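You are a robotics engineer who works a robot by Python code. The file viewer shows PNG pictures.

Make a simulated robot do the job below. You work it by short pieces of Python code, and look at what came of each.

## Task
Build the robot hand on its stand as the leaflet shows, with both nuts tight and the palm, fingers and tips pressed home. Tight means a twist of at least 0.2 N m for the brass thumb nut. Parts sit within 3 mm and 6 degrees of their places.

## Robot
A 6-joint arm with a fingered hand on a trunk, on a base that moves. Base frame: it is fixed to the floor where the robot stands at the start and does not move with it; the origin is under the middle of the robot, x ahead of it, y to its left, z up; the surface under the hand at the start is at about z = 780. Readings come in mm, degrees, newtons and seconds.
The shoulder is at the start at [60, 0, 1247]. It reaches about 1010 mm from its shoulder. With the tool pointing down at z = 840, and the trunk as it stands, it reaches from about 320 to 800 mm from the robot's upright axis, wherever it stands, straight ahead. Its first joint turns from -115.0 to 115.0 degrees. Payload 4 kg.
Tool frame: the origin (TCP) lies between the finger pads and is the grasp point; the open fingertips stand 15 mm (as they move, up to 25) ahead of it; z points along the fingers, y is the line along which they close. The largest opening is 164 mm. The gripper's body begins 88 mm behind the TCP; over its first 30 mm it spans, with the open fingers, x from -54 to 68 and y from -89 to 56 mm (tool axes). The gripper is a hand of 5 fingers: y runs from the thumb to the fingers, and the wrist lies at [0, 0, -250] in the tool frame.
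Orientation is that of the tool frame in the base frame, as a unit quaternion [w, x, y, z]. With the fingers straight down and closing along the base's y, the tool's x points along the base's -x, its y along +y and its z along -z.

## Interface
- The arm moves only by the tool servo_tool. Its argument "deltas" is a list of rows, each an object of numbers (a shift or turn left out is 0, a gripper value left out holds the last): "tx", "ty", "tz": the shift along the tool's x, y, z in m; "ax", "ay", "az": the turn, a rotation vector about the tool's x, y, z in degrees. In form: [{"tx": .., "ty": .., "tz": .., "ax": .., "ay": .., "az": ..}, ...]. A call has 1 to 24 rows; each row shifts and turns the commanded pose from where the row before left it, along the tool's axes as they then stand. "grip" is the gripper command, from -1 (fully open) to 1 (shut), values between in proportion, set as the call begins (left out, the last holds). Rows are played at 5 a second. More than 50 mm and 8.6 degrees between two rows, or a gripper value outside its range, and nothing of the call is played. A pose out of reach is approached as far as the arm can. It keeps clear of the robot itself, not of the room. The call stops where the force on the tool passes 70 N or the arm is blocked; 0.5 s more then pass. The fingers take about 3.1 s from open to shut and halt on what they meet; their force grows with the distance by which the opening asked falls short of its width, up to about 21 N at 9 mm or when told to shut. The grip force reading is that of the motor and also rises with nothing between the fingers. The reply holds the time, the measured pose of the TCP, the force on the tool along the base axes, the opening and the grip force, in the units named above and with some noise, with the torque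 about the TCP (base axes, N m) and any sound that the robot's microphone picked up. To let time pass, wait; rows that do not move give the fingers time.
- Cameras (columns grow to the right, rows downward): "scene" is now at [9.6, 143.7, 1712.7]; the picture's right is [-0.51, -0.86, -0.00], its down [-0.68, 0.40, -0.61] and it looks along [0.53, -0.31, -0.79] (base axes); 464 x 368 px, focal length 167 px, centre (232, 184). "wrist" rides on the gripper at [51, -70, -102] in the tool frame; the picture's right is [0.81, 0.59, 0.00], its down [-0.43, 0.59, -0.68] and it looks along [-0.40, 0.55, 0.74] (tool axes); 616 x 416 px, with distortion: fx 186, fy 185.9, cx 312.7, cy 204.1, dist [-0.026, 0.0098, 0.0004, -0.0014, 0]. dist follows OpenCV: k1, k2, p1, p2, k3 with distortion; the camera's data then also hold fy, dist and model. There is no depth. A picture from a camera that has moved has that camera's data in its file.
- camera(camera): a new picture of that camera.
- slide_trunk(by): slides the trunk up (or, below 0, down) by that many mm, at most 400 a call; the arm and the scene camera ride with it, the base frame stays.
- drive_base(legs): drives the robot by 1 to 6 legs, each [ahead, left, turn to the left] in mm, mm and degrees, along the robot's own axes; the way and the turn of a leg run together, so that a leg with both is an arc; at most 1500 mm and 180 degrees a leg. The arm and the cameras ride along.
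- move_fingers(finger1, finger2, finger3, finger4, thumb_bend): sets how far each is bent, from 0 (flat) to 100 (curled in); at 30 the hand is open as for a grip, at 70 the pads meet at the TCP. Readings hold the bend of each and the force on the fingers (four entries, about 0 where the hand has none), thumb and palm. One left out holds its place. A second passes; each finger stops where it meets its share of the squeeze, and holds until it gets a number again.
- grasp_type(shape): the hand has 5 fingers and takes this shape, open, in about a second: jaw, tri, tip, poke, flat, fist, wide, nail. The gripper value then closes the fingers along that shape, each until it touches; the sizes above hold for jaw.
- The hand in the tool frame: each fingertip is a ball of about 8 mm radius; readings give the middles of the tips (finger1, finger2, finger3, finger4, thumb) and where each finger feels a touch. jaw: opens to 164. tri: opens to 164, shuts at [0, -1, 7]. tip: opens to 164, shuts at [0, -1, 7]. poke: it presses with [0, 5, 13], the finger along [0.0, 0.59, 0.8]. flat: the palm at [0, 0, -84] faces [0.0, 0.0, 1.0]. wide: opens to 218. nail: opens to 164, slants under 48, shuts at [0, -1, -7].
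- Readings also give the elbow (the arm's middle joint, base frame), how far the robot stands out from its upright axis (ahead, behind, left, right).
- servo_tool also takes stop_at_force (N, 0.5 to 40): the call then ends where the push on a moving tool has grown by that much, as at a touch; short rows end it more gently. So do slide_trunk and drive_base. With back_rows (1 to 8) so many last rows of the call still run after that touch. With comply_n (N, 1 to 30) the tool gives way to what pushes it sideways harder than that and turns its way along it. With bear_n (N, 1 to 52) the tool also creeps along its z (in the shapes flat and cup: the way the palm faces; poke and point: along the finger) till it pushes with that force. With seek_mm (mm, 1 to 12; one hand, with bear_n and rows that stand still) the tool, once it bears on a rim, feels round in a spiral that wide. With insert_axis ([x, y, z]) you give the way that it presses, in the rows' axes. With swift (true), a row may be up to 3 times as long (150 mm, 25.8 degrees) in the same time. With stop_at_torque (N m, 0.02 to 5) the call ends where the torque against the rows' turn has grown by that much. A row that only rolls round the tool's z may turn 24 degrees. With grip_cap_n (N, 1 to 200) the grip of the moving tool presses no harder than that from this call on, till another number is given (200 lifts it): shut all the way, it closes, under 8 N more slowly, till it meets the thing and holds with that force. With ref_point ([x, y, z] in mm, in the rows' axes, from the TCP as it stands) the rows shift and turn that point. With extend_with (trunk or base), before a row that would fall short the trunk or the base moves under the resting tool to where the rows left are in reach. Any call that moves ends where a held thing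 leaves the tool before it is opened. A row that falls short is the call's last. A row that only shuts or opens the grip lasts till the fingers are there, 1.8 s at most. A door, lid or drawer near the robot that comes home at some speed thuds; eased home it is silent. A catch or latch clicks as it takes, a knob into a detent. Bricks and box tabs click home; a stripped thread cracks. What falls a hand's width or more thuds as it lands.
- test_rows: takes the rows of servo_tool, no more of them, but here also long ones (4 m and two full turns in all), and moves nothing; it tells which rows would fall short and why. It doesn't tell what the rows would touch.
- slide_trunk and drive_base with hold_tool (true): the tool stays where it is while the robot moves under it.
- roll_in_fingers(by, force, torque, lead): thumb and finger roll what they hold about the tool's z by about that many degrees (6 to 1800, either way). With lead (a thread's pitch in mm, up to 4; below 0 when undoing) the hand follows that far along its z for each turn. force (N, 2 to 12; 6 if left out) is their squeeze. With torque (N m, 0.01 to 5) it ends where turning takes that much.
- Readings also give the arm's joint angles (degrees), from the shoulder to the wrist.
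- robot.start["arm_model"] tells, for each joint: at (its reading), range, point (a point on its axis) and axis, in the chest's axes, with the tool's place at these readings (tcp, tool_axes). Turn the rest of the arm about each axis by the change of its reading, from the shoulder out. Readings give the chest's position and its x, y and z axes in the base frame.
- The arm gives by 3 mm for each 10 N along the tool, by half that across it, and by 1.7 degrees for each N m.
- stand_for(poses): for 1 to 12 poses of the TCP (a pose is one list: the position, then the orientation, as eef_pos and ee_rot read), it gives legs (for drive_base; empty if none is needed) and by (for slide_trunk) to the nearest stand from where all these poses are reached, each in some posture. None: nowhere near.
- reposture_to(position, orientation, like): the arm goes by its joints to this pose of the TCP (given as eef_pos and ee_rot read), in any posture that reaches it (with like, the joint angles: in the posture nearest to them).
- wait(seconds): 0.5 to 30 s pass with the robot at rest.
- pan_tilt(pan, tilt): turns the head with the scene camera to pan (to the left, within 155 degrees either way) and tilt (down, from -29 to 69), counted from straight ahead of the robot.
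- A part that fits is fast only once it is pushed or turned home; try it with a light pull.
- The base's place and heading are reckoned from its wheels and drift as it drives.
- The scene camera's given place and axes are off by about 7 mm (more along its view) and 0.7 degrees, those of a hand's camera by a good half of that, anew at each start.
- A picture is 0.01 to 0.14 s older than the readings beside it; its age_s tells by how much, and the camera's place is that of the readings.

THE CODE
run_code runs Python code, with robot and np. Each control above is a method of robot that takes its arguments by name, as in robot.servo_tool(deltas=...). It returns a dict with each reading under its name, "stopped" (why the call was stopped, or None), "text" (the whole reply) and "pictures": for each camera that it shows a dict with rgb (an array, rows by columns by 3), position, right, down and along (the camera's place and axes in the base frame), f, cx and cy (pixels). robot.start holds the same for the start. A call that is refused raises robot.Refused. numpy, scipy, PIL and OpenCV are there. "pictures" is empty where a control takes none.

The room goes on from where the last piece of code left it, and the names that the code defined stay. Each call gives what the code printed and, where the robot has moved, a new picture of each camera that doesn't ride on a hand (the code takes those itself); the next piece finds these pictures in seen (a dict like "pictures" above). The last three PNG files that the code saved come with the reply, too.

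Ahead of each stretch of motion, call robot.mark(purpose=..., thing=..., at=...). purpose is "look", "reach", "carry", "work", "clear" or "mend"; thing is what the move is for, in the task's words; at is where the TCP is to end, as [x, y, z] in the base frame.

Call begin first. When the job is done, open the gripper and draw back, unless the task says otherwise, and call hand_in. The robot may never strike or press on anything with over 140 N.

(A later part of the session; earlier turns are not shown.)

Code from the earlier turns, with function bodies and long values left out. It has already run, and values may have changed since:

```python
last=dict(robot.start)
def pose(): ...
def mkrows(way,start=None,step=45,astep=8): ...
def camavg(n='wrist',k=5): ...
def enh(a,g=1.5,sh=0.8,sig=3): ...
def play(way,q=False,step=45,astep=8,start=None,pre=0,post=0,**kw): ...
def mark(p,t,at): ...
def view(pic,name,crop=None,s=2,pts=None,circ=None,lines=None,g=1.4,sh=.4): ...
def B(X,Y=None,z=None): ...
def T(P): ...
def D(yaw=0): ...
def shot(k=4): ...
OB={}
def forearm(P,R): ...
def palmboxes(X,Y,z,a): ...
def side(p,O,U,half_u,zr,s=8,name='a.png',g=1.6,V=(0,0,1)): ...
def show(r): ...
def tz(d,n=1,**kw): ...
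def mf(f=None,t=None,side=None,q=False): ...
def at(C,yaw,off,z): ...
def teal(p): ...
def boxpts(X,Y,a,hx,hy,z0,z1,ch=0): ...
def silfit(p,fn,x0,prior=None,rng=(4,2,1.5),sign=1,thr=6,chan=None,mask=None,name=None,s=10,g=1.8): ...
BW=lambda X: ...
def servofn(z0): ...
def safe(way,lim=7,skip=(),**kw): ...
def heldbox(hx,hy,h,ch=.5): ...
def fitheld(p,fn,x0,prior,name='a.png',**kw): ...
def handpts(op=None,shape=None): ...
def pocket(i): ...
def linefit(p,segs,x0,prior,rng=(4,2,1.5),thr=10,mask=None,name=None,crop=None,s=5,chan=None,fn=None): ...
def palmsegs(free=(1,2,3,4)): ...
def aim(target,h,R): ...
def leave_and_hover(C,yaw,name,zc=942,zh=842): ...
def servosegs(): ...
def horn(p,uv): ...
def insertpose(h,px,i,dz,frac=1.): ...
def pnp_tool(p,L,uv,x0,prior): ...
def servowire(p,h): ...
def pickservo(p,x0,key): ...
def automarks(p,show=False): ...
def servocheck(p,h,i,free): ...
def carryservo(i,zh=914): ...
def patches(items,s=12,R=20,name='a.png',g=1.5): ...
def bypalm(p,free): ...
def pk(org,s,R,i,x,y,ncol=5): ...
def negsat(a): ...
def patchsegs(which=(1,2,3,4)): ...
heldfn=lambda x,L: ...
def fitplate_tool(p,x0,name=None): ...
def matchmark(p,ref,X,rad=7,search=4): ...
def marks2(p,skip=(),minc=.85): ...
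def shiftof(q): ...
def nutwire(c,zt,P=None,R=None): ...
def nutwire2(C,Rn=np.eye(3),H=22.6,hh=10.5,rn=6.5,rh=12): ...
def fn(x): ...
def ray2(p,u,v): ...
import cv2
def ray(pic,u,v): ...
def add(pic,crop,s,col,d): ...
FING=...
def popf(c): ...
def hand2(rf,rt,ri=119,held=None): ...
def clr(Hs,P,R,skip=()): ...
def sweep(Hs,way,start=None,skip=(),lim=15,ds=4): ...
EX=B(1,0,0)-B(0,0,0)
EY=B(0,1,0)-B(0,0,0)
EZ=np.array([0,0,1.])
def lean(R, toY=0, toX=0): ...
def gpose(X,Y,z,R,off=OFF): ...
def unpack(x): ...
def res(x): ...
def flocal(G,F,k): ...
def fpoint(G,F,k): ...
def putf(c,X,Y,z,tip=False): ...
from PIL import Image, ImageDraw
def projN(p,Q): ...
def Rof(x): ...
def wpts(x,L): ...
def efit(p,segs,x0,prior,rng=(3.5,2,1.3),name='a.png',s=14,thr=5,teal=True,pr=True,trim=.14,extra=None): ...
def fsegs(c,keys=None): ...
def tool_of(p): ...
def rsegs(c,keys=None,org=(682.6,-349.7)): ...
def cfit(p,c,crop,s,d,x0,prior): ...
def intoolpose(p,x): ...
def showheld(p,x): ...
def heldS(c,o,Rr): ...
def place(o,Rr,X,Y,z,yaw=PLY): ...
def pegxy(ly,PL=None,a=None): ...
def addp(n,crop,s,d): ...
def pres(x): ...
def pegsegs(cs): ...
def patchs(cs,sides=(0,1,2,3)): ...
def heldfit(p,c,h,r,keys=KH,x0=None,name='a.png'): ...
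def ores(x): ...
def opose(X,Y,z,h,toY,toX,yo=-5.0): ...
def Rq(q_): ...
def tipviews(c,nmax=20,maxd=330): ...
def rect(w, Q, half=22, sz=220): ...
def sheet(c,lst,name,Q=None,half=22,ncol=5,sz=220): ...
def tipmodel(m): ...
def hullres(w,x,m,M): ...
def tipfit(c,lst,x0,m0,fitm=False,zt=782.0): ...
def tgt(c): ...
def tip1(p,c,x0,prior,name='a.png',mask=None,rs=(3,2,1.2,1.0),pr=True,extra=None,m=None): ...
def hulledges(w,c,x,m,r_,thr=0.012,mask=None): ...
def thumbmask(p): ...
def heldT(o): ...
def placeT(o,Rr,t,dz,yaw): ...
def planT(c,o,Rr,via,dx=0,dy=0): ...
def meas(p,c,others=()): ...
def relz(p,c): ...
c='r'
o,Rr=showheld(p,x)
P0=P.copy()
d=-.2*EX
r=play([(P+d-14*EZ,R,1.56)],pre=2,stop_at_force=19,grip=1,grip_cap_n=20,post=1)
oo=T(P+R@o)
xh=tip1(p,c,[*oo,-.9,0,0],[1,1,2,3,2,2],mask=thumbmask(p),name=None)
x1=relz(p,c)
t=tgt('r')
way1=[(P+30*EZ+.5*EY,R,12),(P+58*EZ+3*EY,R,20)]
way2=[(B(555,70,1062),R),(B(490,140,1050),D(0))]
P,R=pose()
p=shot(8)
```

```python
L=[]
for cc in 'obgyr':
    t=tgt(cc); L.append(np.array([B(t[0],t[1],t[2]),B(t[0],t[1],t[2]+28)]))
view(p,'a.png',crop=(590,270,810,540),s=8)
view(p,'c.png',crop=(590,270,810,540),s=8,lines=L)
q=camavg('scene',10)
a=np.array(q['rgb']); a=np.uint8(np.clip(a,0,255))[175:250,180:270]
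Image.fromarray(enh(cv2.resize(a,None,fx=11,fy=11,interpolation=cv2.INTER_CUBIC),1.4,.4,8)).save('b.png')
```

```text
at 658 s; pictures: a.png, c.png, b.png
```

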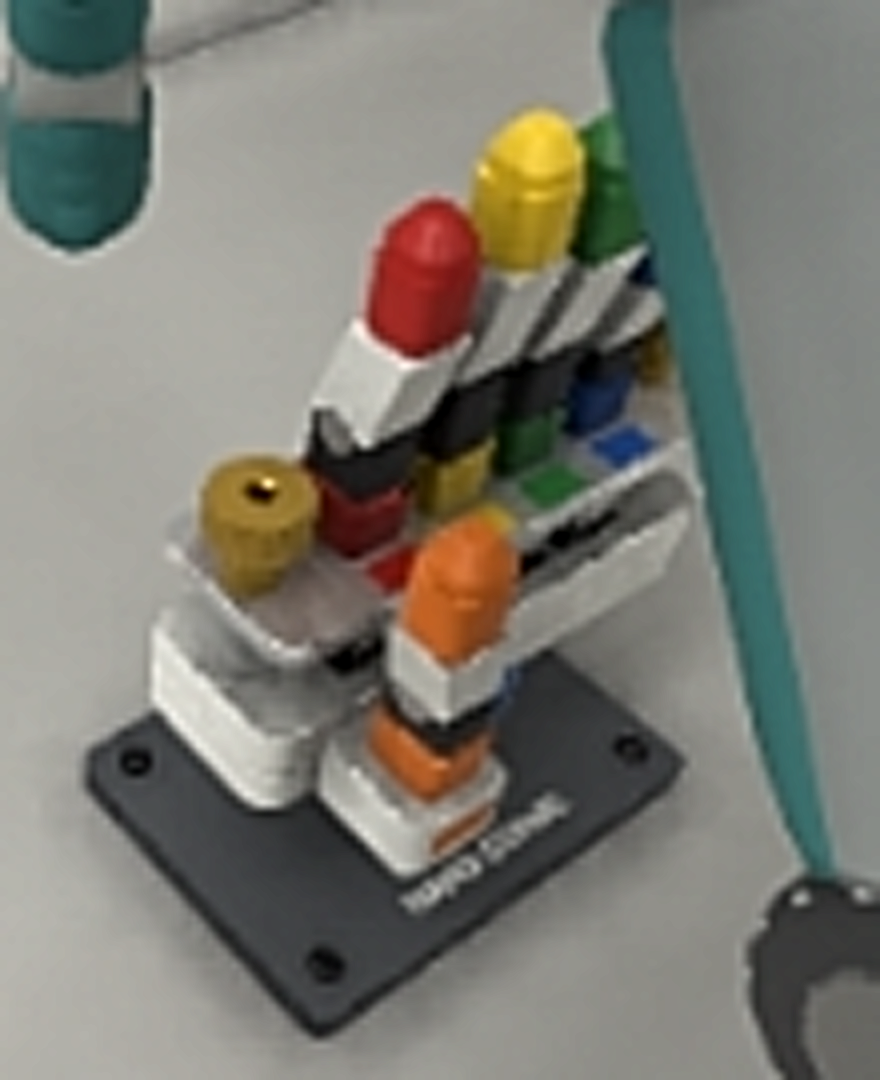

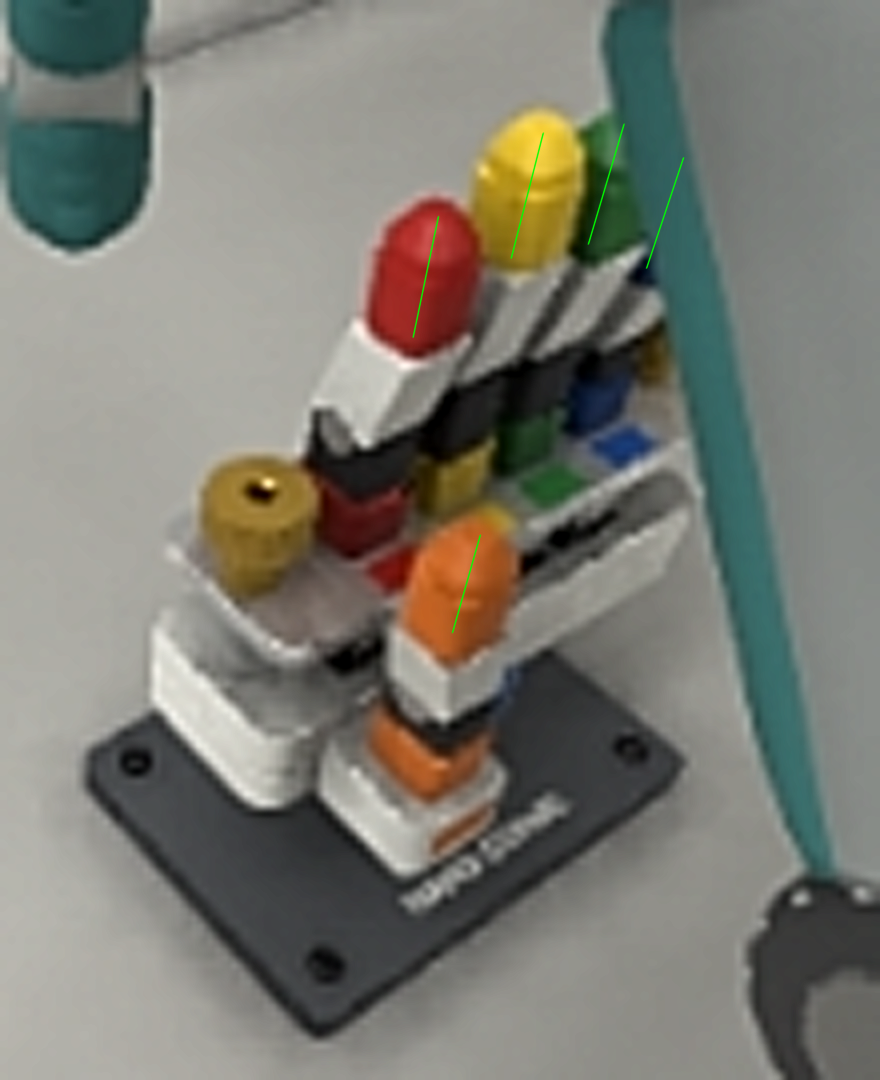

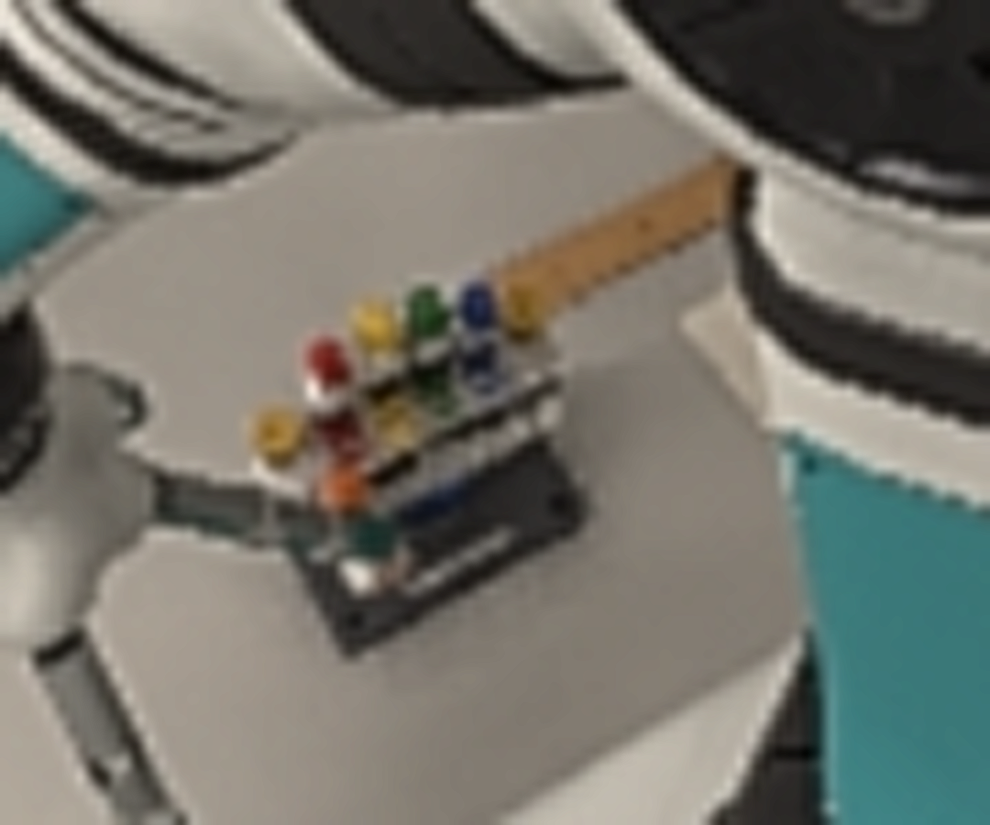

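Request:
hand_in()

```text
Handed in.
```

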